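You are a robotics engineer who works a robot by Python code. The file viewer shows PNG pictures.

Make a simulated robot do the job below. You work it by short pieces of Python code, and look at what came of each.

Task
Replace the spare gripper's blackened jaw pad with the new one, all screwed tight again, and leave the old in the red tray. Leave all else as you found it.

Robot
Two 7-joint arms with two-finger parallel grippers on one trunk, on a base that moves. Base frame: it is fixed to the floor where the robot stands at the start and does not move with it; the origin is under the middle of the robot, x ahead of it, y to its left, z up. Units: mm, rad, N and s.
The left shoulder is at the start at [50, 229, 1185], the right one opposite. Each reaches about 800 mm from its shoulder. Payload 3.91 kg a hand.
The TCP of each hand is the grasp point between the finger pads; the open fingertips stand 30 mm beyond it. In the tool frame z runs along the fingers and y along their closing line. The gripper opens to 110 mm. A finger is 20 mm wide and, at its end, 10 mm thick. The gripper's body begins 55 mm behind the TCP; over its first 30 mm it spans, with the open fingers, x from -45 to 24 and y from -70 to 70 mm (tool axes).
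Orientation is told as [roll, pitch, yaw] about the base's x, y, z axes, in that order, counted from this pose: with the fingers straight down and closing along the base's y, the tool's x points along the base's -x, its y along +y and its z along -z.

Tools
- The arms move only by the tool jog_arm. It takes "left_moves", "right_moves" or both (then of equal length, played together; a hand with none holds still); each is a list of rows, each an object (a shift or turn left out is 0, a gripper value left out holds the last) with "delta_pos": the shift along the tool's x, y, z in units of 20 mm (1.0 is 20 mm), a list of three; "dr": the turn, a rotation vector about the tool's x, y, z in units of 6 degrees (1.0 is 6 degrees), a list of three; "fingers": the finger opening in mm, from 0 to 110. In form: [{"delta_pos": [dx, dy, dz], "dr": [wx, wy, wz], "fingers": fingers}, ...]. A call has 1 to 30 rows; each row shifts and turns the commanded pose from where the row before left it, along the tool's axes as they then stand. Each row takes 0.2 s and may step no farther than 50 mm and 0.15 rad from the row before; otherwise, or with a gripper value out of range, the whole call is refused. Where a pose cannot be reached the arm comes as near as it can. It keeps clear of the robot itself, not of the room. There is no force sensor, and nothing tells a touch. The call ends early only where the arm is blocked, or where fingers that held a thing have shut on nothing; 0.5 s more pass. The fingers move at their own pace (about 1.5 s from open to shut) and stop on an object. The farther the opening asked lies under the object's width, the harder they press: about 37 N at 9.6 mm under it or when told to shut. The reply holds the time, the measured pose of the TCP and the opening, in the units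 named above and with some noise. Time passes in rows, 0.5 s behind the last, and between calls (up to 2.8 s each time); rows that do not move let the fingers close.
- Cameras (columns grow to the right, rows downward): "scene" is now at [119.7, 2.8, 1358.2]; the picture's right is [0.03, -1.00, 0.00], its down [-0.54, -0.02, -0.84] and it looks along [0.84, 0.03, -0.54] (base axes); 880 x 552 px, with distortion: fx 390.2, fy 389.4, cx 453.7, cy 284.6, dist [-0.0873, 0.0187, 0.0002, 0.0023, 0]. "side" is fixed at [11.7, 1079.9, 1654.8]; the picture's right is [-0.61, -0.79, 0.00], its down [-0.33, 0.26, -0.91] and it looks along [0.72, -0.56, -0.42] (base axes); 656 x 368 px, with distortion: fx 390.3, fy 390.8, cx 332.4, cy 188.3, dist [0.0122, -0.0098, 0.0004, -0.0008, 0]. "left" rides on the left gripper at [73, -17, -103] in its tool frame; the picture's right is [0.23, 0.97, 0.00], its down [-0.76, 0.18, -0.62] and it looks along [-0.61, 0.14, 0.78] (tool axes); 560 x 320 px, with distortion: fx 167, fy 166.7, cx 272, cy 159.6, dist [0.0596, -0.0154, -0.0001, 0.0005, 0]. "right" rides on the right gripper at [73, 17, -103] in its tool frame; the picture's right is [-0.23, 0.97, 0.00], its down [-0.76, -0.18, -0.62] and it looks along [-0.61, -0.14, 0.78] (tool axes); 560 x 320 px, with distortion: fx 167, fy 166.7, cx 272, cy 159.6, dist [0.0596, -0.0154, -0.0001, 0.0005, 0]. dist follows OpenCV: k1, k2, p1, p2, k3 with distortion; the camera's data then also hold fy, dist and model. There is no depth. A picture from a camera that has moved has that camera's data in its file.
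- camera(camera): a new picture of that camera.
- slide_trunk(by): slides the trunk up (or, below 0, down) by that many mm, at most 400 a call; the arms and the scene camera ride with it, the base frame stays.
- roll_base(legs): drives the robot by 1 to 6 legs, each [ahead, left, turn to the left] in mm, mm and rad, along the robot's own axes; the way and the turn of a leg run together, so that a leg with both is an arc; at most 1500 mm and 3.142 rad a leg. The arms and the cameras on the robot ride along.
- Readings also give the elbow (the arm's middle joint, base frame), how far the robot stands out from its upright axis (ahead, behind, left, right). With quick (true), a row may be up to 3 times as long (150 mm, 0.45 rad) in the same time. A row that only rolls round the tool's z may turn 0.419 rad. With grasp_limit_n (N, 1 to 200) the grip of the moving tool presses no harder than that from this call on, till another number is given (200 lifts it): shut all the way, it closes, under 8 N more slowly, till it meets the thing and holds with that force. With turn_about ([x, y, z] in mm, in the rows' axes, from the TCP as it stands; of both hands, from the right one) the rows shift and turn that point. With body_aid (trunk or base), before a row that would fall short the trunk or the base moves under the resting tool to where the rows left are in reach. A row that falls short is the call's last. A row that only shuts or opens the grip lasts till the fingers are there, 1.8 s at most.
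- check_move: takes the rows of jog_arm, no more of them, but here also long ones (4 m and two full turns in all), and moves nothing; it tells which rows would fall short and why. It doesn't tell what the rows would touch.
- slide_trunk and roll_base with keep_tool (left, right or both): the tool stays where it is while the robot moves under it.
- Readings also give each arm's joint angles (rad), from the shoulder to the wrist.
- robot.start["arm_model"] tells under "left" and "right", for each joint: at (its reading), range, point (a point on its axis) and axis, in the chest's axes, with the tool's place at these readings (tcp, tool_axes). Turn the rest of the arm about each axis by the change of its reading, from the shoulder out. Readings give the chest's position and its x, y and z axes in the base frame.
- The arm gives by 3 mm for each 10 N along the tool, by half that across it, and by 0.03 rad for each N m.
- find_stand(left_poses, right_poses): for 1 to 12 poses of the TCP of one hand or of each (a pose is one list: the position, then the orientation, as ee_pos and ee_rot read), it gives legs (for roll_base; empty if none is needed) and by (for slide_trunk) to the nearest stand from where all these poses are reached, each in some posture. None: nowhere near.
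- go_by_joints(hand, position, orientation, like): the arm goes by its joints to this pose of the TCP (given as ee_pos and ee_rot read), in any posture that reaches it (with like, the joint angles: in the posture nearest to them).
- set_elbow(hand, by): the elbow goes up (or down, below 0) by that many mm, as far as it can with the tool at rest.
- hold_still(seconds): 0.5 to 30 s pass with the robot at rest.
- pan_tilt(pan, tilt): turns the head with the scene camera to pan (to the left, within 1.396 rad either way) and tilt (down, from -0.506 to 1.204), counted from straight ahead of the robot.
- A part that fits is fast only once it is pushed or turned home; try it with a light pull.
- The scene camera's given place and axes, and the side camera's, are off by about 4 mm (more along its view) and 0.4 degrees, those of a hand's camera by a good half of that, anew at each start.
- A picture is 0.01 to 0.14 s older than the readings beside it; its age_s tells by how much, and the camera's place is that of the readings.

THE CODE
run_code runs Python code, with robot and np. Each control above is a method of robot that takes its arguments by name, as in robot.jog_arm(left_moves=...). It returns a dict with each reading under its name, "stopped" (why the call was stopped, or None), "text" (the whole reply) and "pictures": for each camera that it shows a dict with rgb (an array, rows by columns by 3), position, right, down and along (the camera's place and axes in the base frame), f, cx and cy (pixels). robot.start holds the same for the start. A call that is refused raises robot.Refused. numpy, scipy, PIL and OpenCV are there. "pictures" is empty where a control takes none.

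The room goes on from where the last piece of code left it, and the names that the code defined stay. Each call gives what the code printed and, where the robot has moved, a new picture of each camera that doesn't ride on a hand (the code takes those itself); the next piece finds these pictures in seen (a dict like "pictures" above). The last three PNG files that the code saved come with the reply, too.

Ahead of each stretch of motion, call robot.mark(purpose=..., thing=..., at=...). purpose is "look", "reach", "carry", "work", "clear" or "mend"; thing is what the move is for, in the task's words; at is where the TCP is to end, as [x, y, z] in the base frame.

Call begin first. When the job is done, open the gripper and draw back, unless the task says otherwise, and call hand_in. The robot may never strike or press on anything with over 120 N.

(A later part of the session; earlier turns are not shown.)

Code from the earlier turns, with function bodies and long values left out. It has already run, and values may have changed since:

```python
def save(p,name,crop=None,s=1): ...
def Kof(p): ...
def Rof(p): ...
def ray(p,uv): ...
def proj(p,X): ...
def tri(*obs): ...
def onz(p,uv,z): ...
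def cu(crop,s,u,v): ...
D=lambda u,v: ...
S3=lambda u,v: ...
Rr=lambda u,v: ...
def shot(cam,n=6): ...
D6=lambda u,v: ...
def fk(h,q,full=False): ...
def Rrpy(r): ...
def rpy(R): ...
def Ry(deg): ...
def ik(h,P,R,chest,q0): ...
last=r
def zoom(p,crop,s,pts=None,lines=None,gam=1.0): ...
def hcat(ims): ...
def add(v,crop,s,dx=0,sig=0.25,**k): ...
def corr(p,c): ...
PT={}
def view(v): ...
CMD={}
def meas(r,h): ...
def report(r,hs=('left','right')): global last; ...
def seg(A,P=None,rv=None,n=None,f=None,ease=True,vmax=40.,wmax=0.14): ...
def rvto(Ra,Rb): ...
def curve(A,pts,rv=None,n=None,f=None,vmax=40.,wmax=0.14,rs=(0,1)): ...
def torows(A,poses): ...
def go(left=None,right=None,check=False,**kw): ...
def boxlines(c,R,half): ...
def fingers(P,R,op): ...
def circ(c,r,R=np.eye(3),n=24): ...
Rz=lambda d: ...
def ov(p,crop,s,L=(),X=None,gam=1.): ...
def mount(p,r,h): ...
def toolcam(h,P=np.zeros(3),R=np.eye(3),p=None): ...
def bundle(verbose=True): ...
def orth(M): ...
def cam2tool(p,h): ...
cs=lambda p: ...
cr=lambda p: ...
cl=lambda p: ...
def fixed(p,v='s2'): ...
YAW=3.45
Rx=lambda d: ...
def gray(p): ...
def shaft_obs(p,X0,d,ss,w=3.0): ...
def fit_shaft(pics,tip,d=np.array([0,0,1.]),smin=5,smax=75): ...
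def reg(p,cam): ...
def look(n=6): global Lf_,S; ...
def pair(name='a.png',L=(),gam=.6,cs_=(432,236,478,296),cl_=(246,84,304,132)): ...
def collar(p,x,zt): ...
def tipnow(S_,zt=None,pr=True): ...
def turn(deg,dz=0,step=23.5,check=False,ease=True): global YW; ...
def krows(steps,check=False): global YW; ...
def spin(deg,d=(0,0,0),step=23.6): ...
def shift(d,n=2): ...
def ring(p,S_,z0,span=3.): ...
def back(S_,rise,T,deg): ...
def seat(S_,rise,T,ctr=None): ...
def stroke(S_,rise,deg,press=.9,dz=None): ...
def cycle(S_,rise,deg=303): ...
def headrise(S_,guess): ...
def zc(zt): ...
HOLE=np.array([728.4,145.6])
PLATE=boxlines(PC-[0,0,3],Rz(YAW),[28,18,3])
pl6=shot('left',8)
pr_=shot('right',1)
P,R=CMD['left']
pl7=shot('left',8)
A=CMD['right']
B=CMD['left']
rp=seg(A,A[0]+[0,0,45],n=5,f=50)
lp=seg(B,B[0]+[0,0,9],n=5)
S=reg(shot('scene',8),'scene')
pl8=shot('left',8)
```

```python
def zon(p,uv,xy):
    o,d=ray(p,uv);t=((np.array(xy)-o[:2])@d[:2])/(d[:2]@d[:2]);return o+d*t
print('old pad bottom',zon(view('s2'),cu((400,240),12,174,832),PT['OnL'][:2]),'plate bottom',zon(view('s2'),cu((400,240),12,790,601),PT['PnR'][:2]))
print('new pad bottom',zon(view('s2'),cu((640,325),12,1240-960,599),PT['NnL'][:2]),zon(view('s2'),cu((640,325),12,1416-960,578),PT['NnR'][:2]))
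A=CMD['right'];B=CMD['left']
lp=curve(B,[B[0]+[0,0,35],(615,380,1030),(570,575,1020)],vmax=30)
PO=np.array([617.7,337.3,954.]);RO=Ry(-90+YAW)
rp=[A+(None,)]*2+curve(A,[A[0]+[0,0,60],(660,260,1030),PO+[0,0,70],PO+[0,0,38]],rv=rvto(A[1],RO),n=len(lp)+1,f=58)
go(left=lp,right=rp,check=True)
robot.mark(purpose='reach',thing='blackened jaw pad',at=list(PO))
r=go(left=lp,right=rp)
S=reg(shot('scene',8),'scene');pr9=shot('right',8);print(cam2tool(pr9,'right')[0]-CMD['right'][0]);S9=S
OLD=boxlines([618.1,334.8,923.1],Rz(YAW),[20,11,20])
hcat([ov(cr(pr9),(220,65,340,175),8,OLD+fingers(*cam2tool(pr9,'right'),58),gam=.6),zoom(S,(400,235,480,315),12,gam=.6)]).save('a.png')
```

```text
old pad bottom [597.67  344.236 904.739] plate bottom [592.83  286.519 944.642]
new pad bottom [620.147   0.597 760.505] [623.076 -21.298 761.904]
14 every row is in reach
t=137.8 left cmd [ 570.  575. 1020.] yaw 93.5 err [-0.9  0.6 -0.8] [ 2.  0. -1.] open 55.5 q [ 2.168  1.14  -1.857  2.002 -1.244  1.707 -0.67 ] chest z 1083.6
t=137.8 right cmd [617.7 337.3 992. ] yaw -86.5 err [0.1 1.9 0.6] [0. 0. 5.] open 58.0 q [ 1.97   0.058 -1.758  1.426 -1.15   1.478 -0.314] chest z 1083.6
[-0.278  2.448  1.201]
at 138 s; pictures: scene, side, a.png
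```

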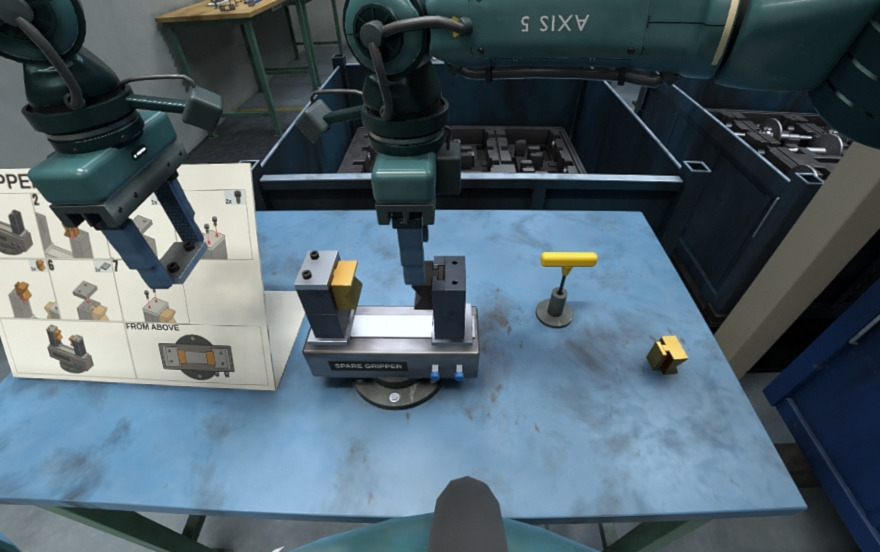

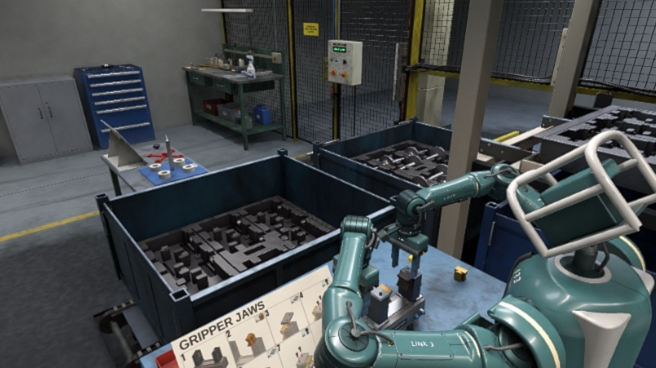

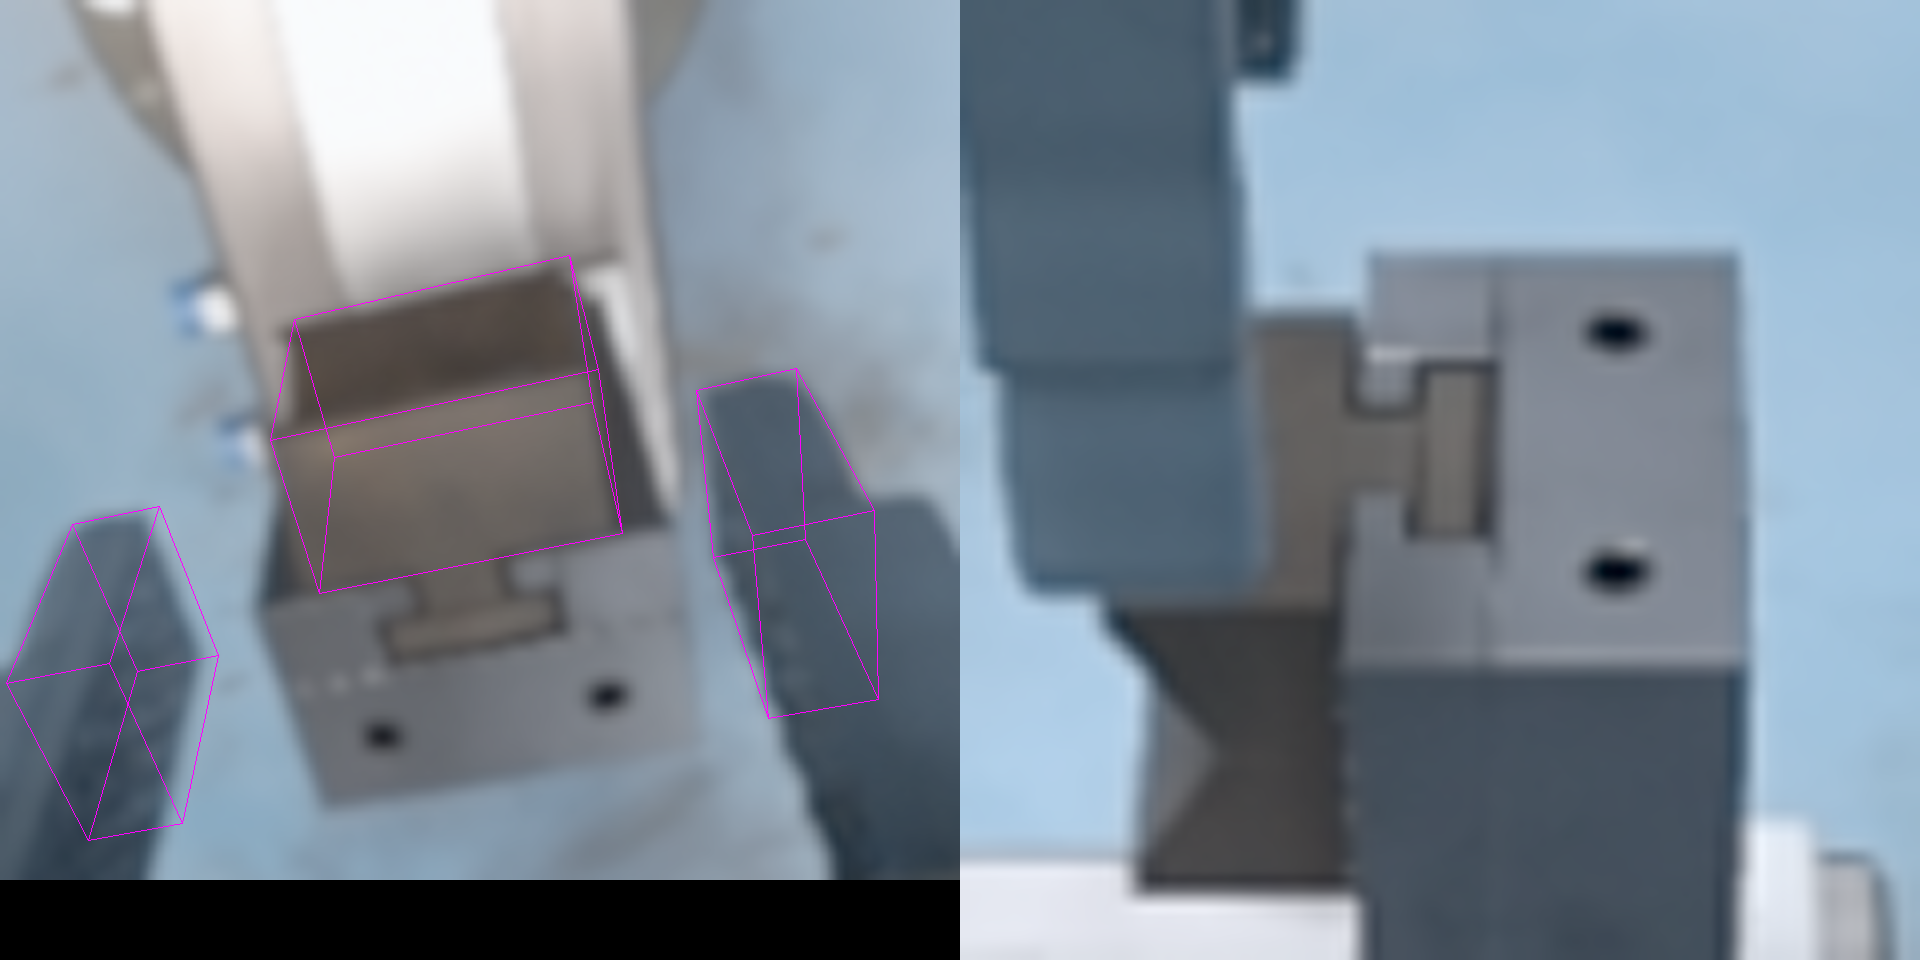

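```python
A=CMD['right']
rp=seg(A,[617.8,335.8,953],n=4,f=50);rp+=[rp[-1],rp[-1][:2]+(0,)]
r=go(right=rp);OLDGRIP=CMD['right']
S=S10=reg(shot('scene',8),'scene');pr10=shot('right',8);print(cam2tool(pr10,'right')[0]-CMD['right'][0])
hcat([ov(cr(pr10),(220,65,340,175),8,OLD,gam=.6),zoom(S,(400,235,480,315),12,gam=.6)]).save('a.png')
if 36<r['right_opening']<42:
    robot.mark(purpose='work',thing='blackened jaw pad: draw out of the slot',at=[617.8,337.5,1005])
    r=go(right=seg(CMD['right'],CMD['right'][0]+[0,0,12],n=3))
    S=S11=reg(shot('scene',8),'scene');pr11=shot('right',8);print(cam2tool(pr11,'right')[0]-CMD['right'][0])
    hcat([zoom(pr11,(220,65,340,175),8,gam=.6),zoom(S,(400,235,480,315),12,gam=.6)]).save('b.png')
```

```text
t=139.6 right cmd [617.8 335.8 953. ] yaw -86.5 err [0.2 0.7 0.5] [1. 0. 5.] open 39.8 q [ 1.913  0.07  -1.799  1.473 -1.204  1.412 -0.291] chest z 1083.6
[ 0.246 -0.307  0.709]
t=140.6 right cmd [617.8 335.8 965. ] yaw -86.5 err [0.4 0.4 0.8] [0. 0. 5.] open 39.8 q [ 1.929  0.068 -1.785  1.464 -1.19   1.433 -0.295] chest z 1083.5
[-0.827  0.387 -0.162]
at 141 s; pictures: scene, side, a.png, b.png
```

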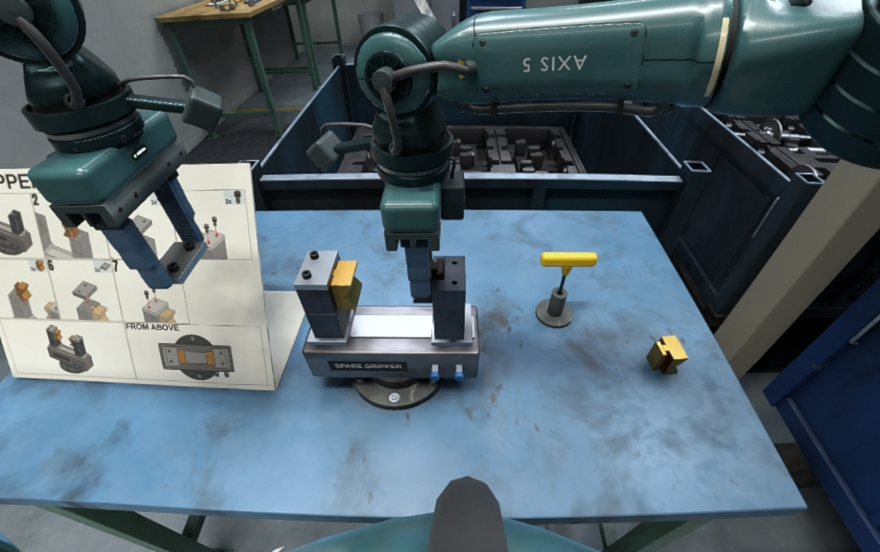

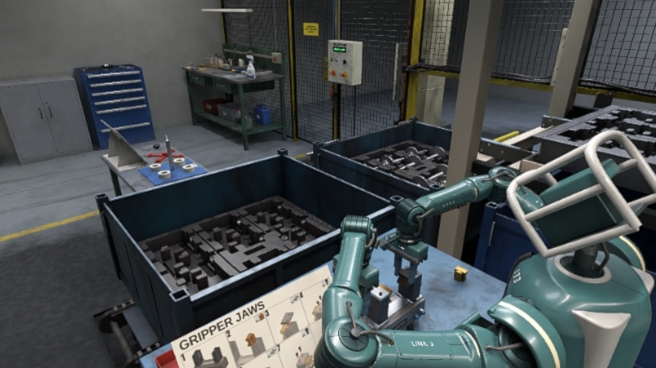

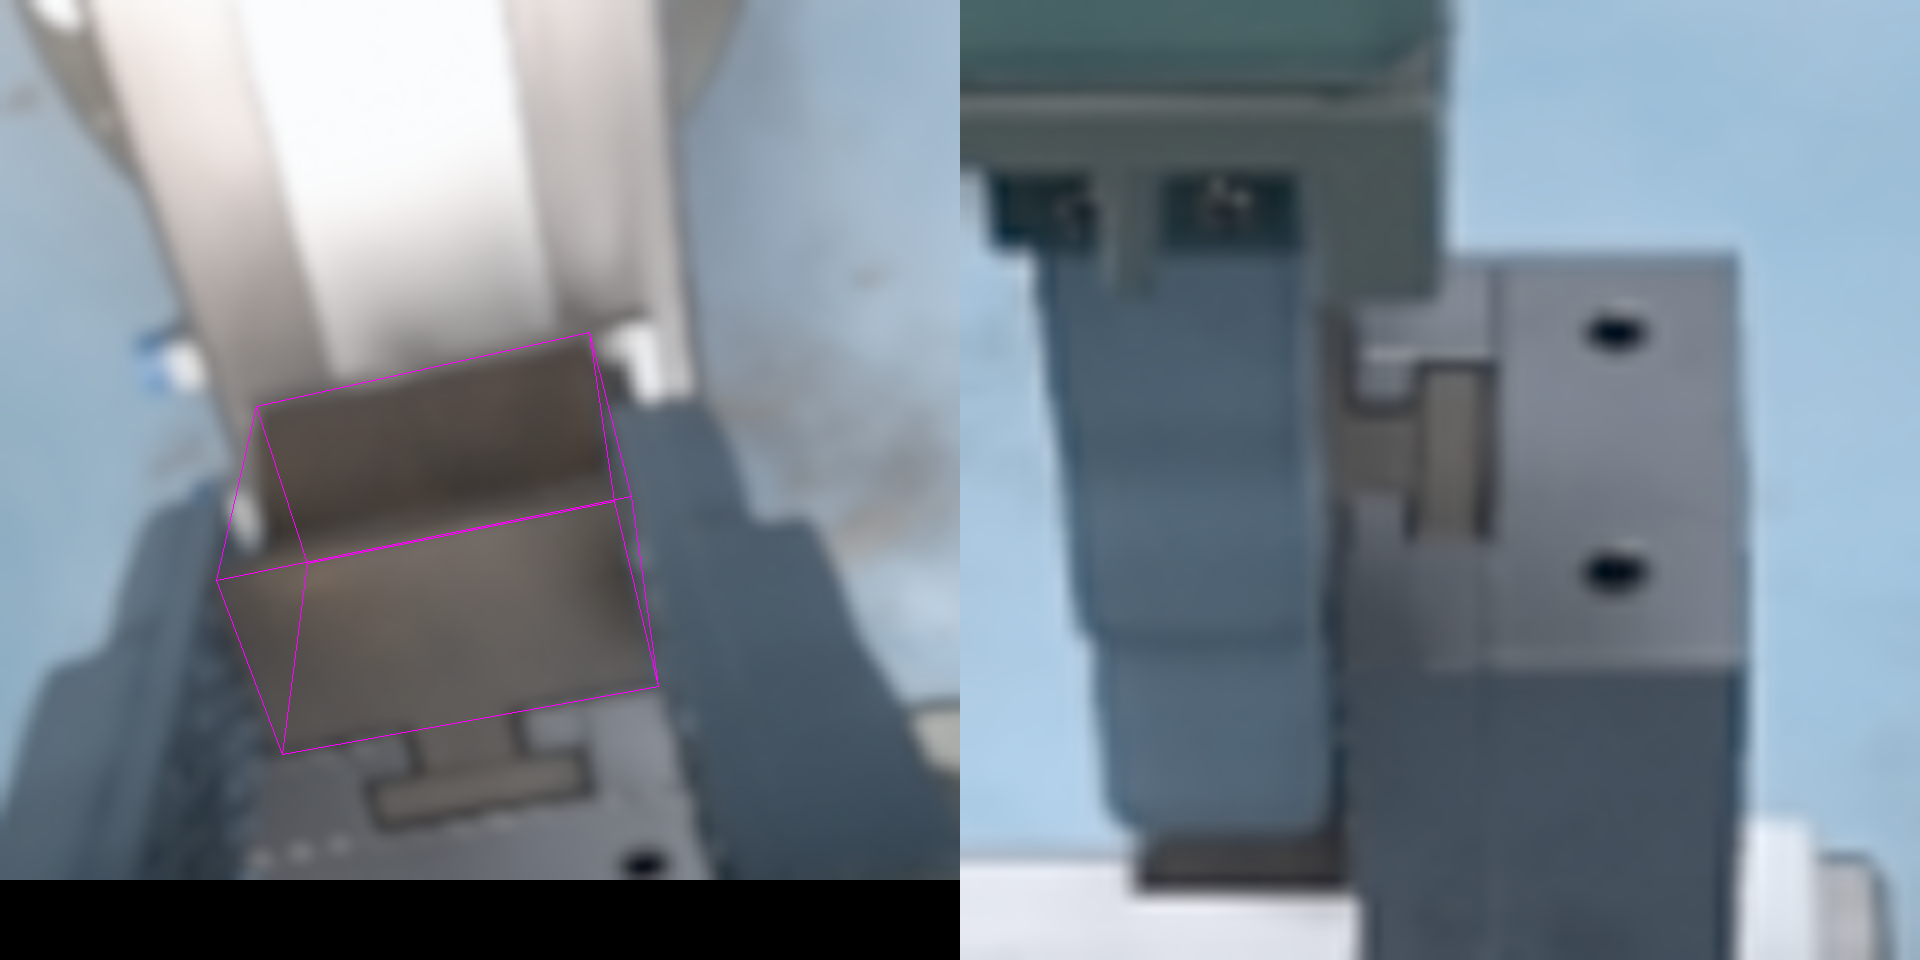

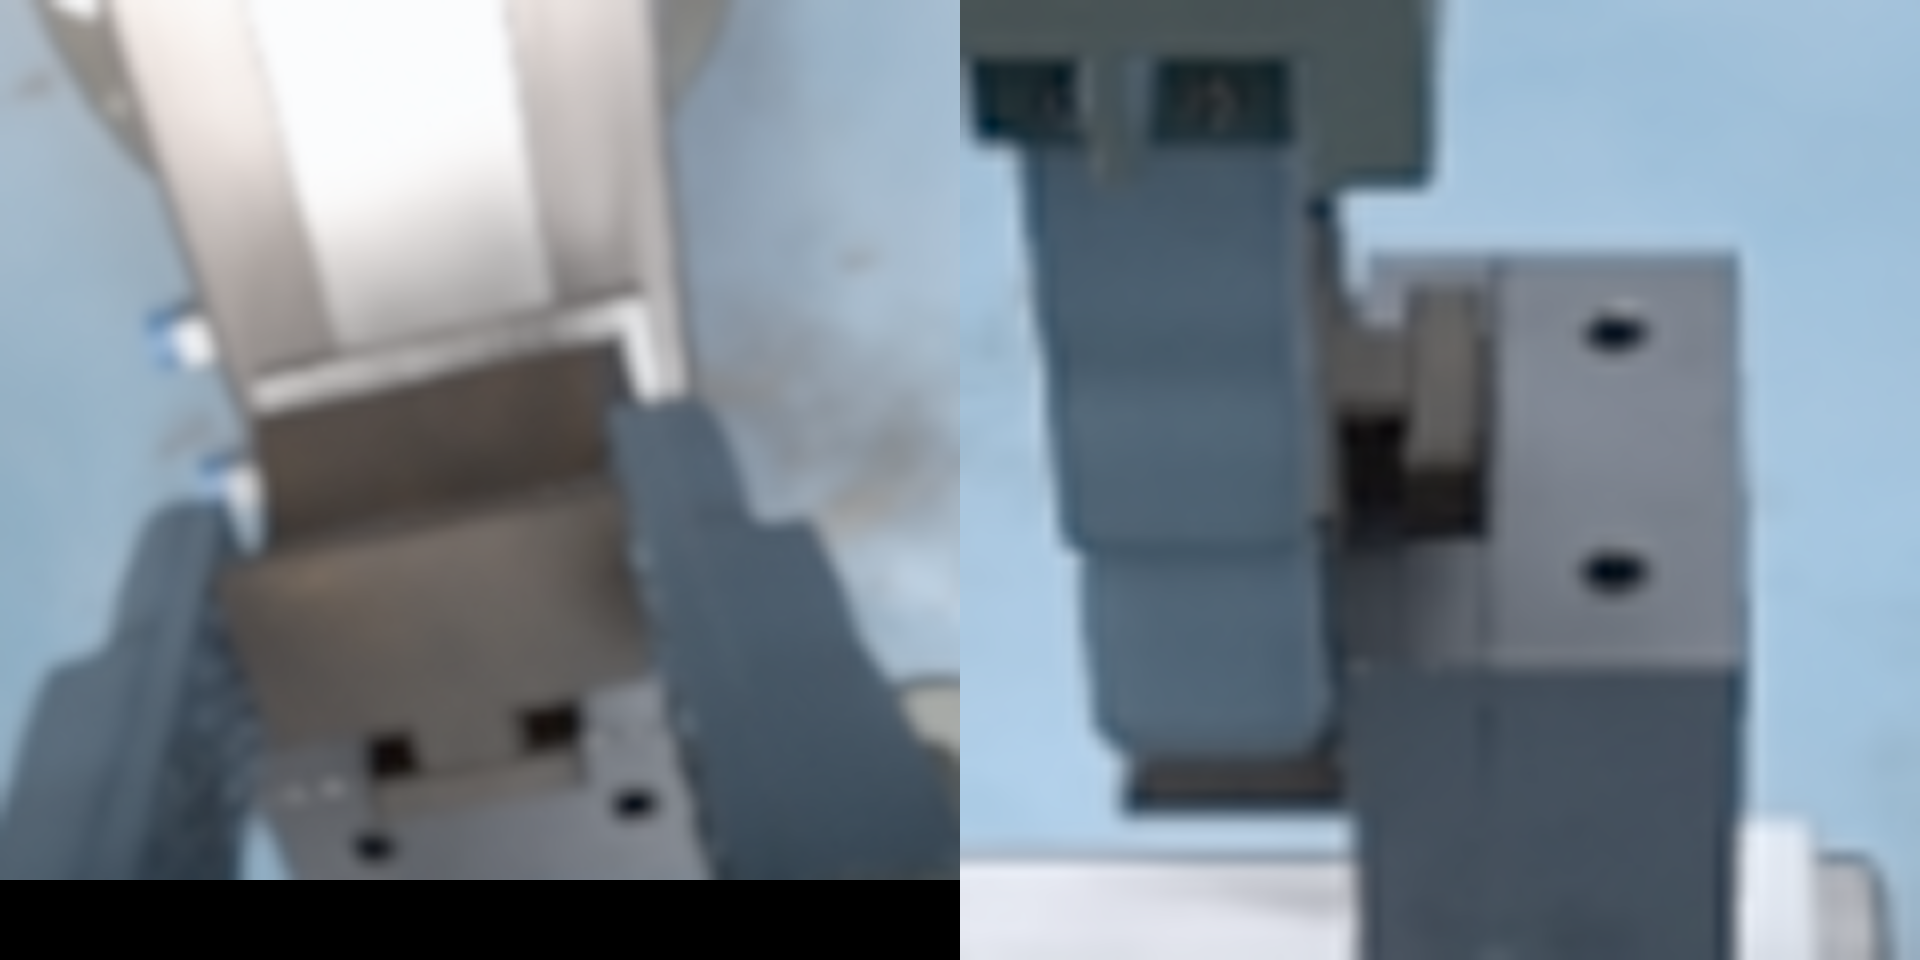

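```python
r=go(right=seg(CMD['right'],[617.8,335.8,997.5],n=3))
S=S12=reg(shot('scene',8),'scene');pr12=shot('right',8);print(cam2tool(pr12,'right')[0]-CMD['right'][0]);C12=CMD['right']
hcat([zoom(pr12,(220,65,340,175),8,gam=.6),zoom(S,(400,215,480,305),11,gam=.6)]).save('a.png')
A=CMD['right'];PD=np.array([595,105,809.3])
rp=curve(A,[A[0]+[0,0,35],(612,290,1040),(598,130,1010),PD+[0,0,130],PD+[0,0,14]],rv=[0,0,np.radians(-263+86.55)],wmax=.148)
rp+=seg(rp[-1],PD,n=3)
print([p[0].round() for p in rp])
go(right=rp,check=True)
```

```text
t=141.6 right cmd [617.8 335.8 997.5] yaw -86.5 err [-0.6  0.5  1. ] [1. 0. 5.] open 39.8 q [ 1.974  0.072 -1.742  1.436 -1.15   1.494 -0.311] chest z 1083.5
[0.168 0.2   0.942]
[array([ 618.,  334., 1006.]), array([ 616.,  322., 1018.]), array([ 615.,  306., 1022.]), array([ 613.,  288., 1023.]), array([ 611.,  271., 1021.]), array([ 609.,  254., 1018.]), array([ 608.,  237., 1014.]), array([ 606.,  220., 1008.]), array([ 605.,  204., 1001.]), array([603., 189., 993.]), array([602., 174., 984.]), array([600., 160., 974.]), array([599., 148., 962.]), array([598., 137., 948.]), array([597., 127., 933.]), array([596., 120., 918.]), array([596., 114., 901.]), array([595., 110., 884.]), array([595., 107., 867.]), array([595., 106., 850.]), array([595., 105., 832.]), array([595., 105., 823.]), array([595., 105., 820.]), array([595., 105., 813.]), array([595., 105., 809.])]
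25 every row is in reach
at 142 s; pictures: scene, side, a.png
```

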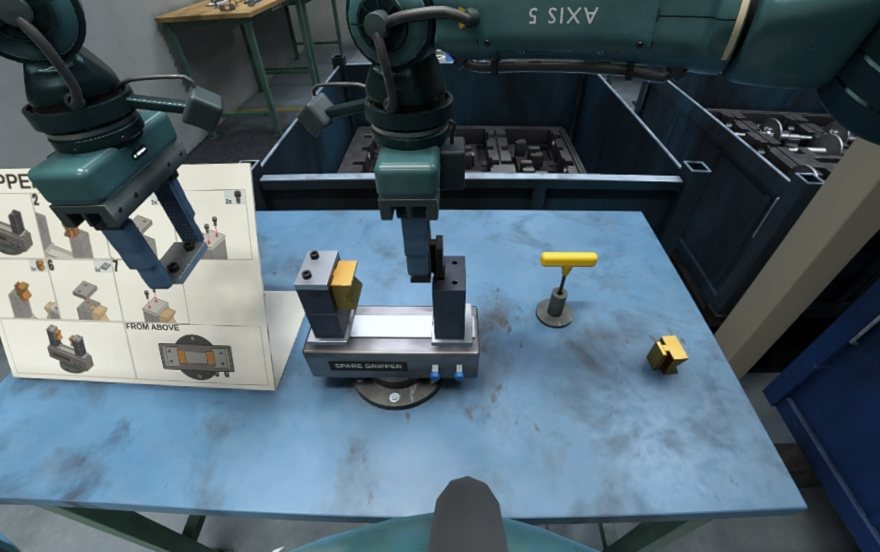

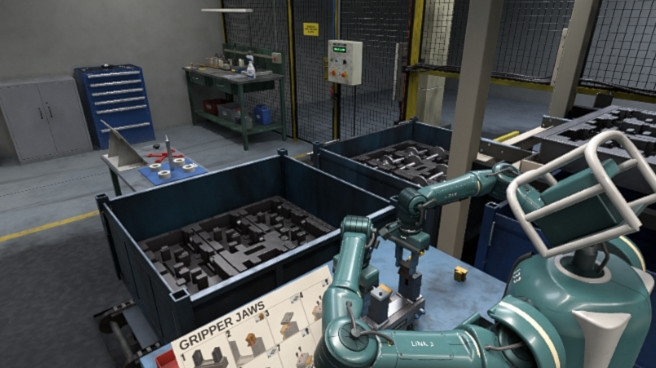

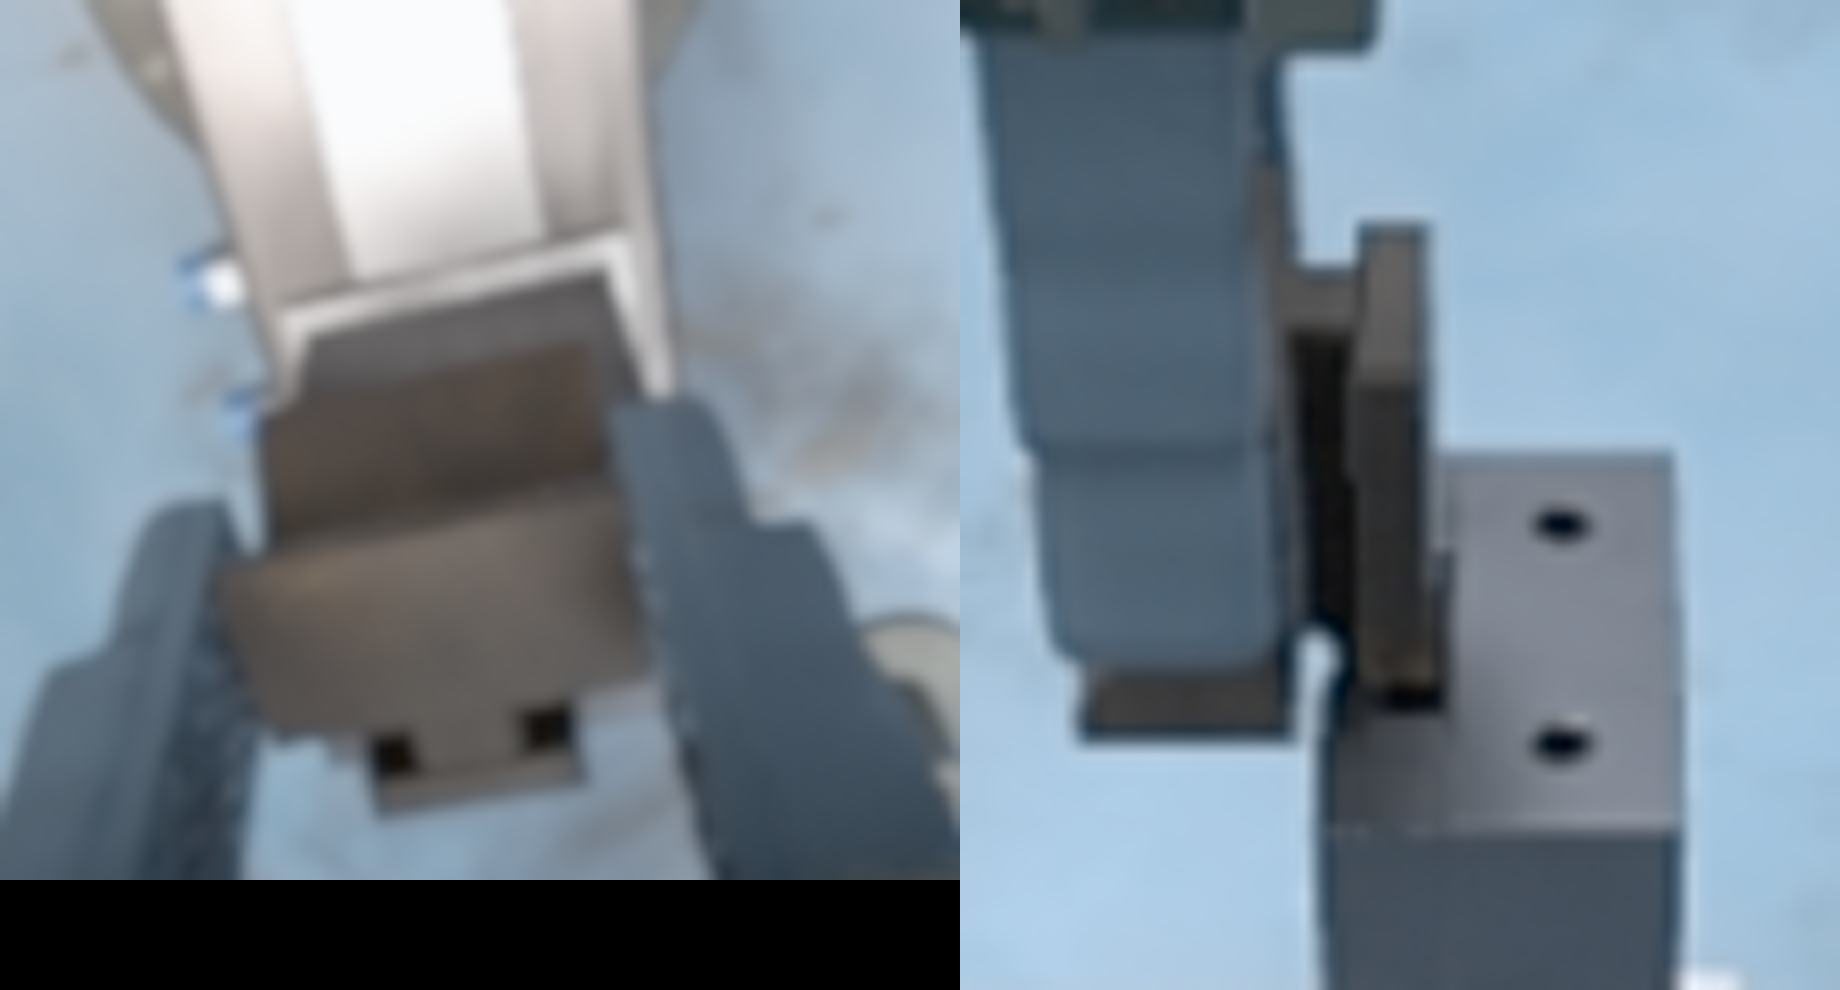

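```python
robot.mark(purpose='carry',thing='blackened jaw pad to the table',at=list(PD))
r=go(right=rp);YW=-263
S=S13=reg(shot('scene',10),'scene');pr13=shot('right',6);print(cam2tool(pr13,'right')[0]-CMD['right'][0])
P,R=CMD['right']
hcat([ov(S,(555,320,655,410),9,boxlines([P[0],P[1]+1.5,779.7],Rz(7),[20,11,19.5]),gam=.6),zoom(S,(415,245,480,305),14,gam=.6)]).save('a.png')
save(pr13,'r.png',s=2)
```

```text
t=146.9 right cmd [595.  105.  809.3] yaw 97.0 err [ 0.9 -2.   1.5] [-0.  2. -2.] open 39.8 q [ 1.855  0.693 -2.21   1.967 -1.532  1.075  2.651] chest z 1083.6
[1.184 0.212 0.158]
at 147 s; pictures: scene, side, a.png, r.png
```

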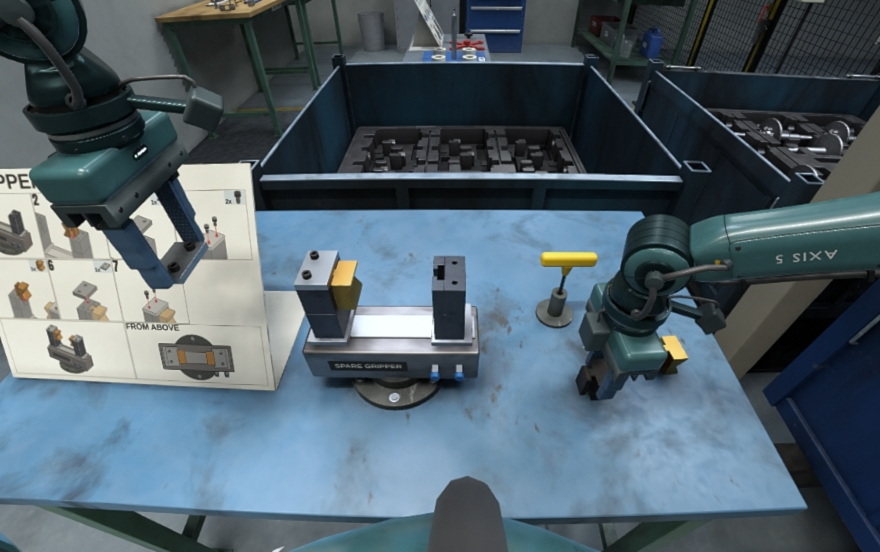

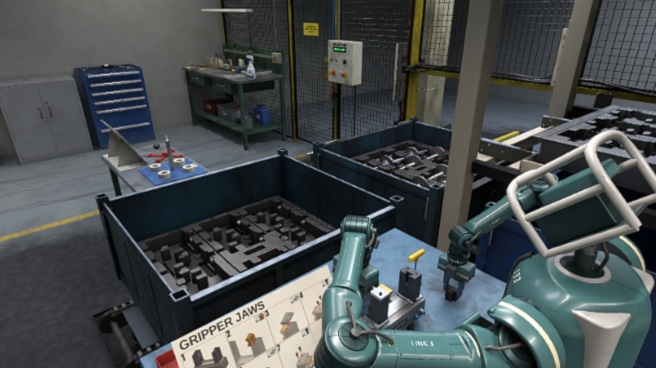

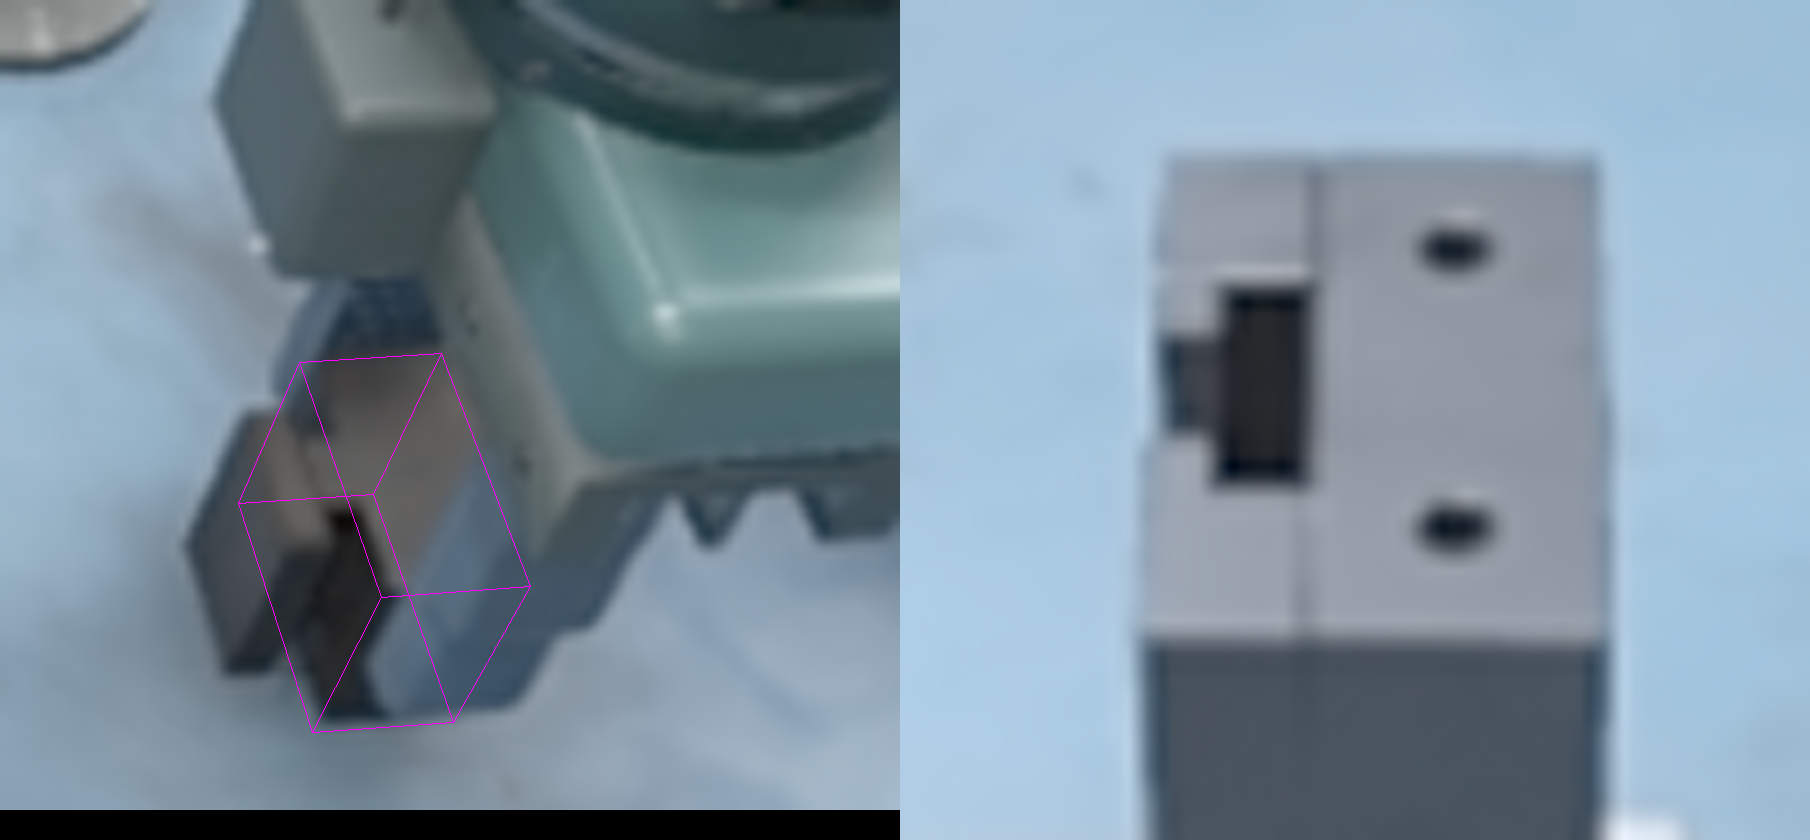

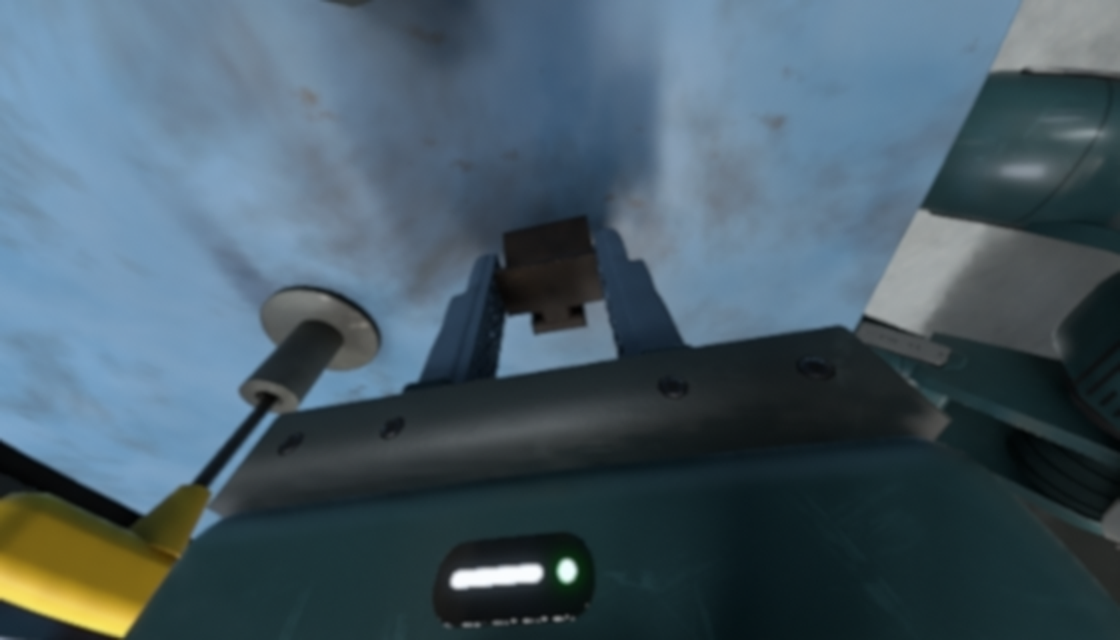

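```python
A=CMD['right']
rp=seg(A,A[0]+[0,0,-2],n=1);rp+=[rp[-1],rp[-1][:2]+(56,)]
r=go(right=rp);OLDPLACE=CMD['right']
PN=np.array([642.0,-9.4,809.]);RN=Ry(97.4)
robot.mark(purpose='reach',thing='new jaw pad',at=list(PN))
A=CMD['right']
rp=curve(A,[A[0]+[0,0,55],(610,70,870),PN+[0,0,55],PN+[0,0,34]],rv=rvto(A[1],RN),vmax=30)
r=go(right=rp);YW=-262.6
S=S14=reg(shot('scene',8),'scene');pr14=shot('right',8);print(cam2tool(pr14,'right')[0]-CMD['right'][0])
NEW=boxlines([641.8,-7.6,779.7],Rz(7.4),[20,11,19.5])
hcat([ov(cr(pr14),(220,65,340,175),8,NEW,gam=.7),ov(S,(570,320,720,410),6,NEW,gam=.7)]).save('a.png')
```

```text
t=147.8 right cmd [595.  105.  807.3] yaw 97.0 err [1.2 0.  1.5] [-2. -0. -2.] open 55.7 q [ 1.852  0.691 -2.21   1.963 -1.536  1.072  2.653] chest z 1083.7
t=149.6 right cmd [642.   -9.4 843. ] yaw 97.4 err [ 0.7 -2.6  1.5] [2. 0. 0.] open 55.7 q [ 1.892  0.962 -2.159  1.796 -1.456  1.22   2.21 ] chest z 1083.2
[ 0.062 -1.334 -1.173]
at 150 s; pictures: scene, side, a.png
```

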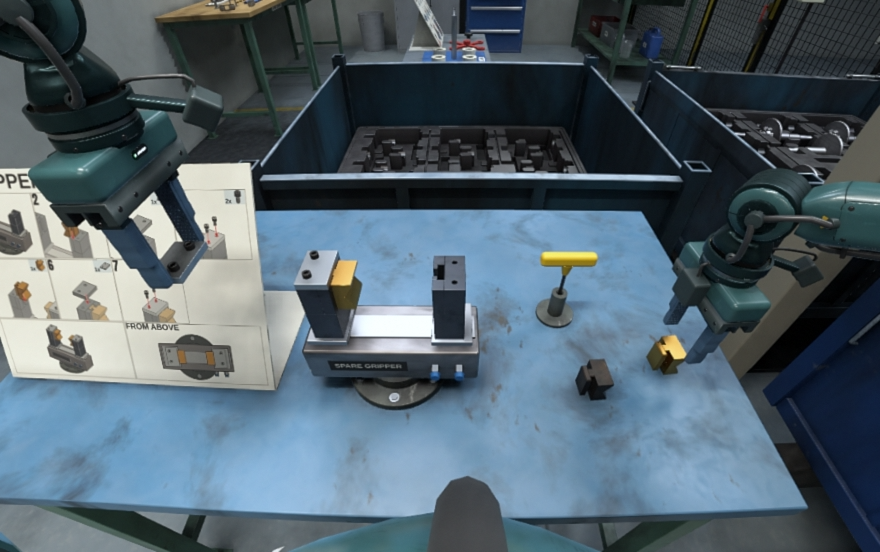

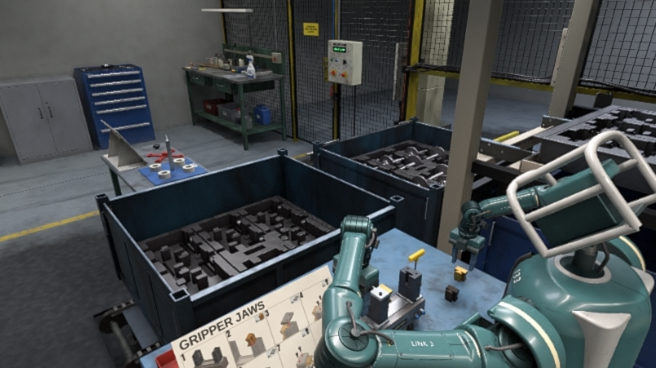

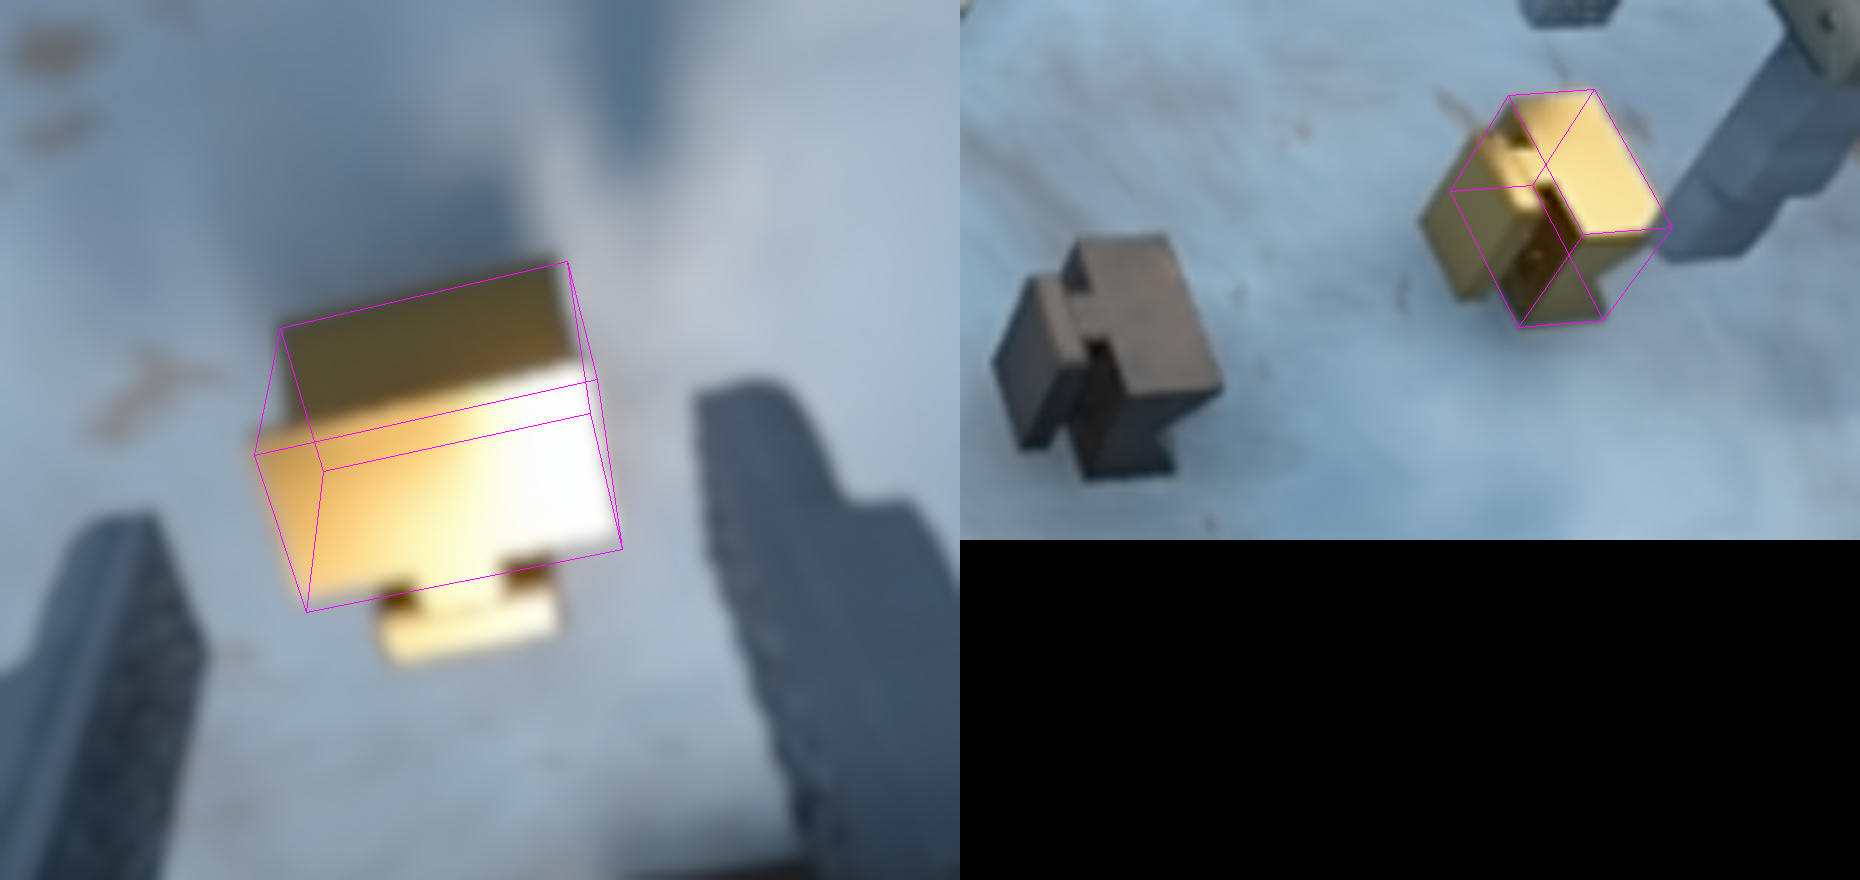

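```python
TC=cr(toolcam('right'))
def intool(uv,z): return onz(TC,cu((220,65),8,*uv),z)
for n,z,uvs in(('old hover',992.9-943.1,[(270,430),(590,360),(392,662),(560,630)]),('old grip',953.6-943.1,[(222,568),(622,483),(380,820),(584,784)]),('new hover',843.3-799.2,[(247,437),(585,360),(398,666),(562,631)])):
    Q=np.array([intool(u,z) for u in uvs]);print(n,Q[:,:2].round(1).tolist(),Q[:2].mean(0),Q[2:].mean(0))
```

```text
old hover [[7.5, -19.0], [7.3, 19.7], [-28.5, -12.8], [-28.6, 10.3]] [ 7.394  0.329 49.8  ] [-28.577  -1.221  49.8  ]
old grip [[11.6, -19.0], [11.8, 19.4], [-22.8, -12.1], [-22.8, 10.6]] [11.708  0.2   10.5  ] [-22.828  -0.73   10.5  ]
new hover [[9.6, -20.6], [9.9, 18.9], [-25.6, -11.1], [-25.1, 10.7]] [ 9.747 -0.846 44.1  ] [-25.315  -0.219  44.1  ]
at 150 s; pictures: none, as the robot has not moved
```

```python
A=CMD['right']
rp=seg(A,[642.2,-8.0,809.2],n=4,f=50);rp+=[rp[-1],rp[-1][:2]+(0,)]
r=go(right=rp)
pr15=shot('right',8);print(cam2tool(pr15,'right')[0]-CMD['right'][0])
robot.mark(purpose='carry',thing='new jaw pad to the slot',at=[617.8,336,954])
if 37<r['right_opening']<42:
    A=CMD['right'];PE=C12[0]+[0,0,1.0]
    rp=seg(A,A[0]+[0,0,10],n=1)
    rp+=curve(rp[-1],[A[0]+[0,0,140],(625,90,1020),(618,300,1045),PE+[0,0,35],PE+[0,0,5]],rv=[0,0,np.radians(-86.55+262.6)],wmax=.148)
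    rp+=seg(rp[-1],PE,n=2)
    print([p[0].round() for p in rp])
    r=go(right=rp);YW=-86.55
    S=S16=reg(shot('scene',8),'scene');pr16=shot('right',8);print(cam2tool(pr16,'right')[0]-CMD['right'][0],S16['shift'],S12['shift'])
    hcat([zoom(pr16,(220,65,340,175),8,gam=.6),zoom(S,(400,215,480,305),11,gam=.6)]).save('a.png')
```

```text
t=151.8 right cmd [642.2  -8.  809.2] yaw 97.4 err [ 0.3 -1.3  1.9] [1. 3. 1.] open 39.5 q [ 1.819  0.934 -2.169  1.77  -1.496  1.155  2.225] chest z 1083.2
[ 1.971 -0.384  2.139]
[array([642.,  -8., 819.]), array([642.,  -8., 830.]), array([642.,  -5., 852.]), array([641.,   0., 873.]), array([640.,   8., 894.]), array([639.,  19., 912.]), array([637.,  33., 930.]), array([635.,  48., 945.]), array([634.,  65., 959.]), array([632.,  84., 971.]), array([630., 103., 981.]), array([629., 122., 991.]), array([627., 143., 999.]), array([ 626.,  163., 1006.]), array([ 625.,  184., 1012.]), array([ 623.,  206., 1018.]), array([ 622.,  227., 1022.]), array([ 621.,  249., 1025.]), array([ 620.,  271., 1027.]), array([ 619.,  293., 1027.]), array([ 618.,  314., 1025.]), array([ 618.,  333., 1014.]), array([ 618.,  336., 1004.]), array([ 618.,  336., 1001.]), array([618., 336., 998.])]
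t=157.3 right cmd [617.8 335.8 998.5] yaw -86.5 err [-0.4 -1.4  1.6] [ 3.  2. -1.] open 39.5 q [ 1.902  0.082 -1.649  1.433 -1.234  1.566 -0.284] chest z 1083.2
[-0.207 -0.689  0.068] (array([ 0.01, -0.08], dtype=float32), 0.988) (array([0.09, 0.14], dtype=float32), 0.987)
at 157 s; pictures: scene, side, a.png
```

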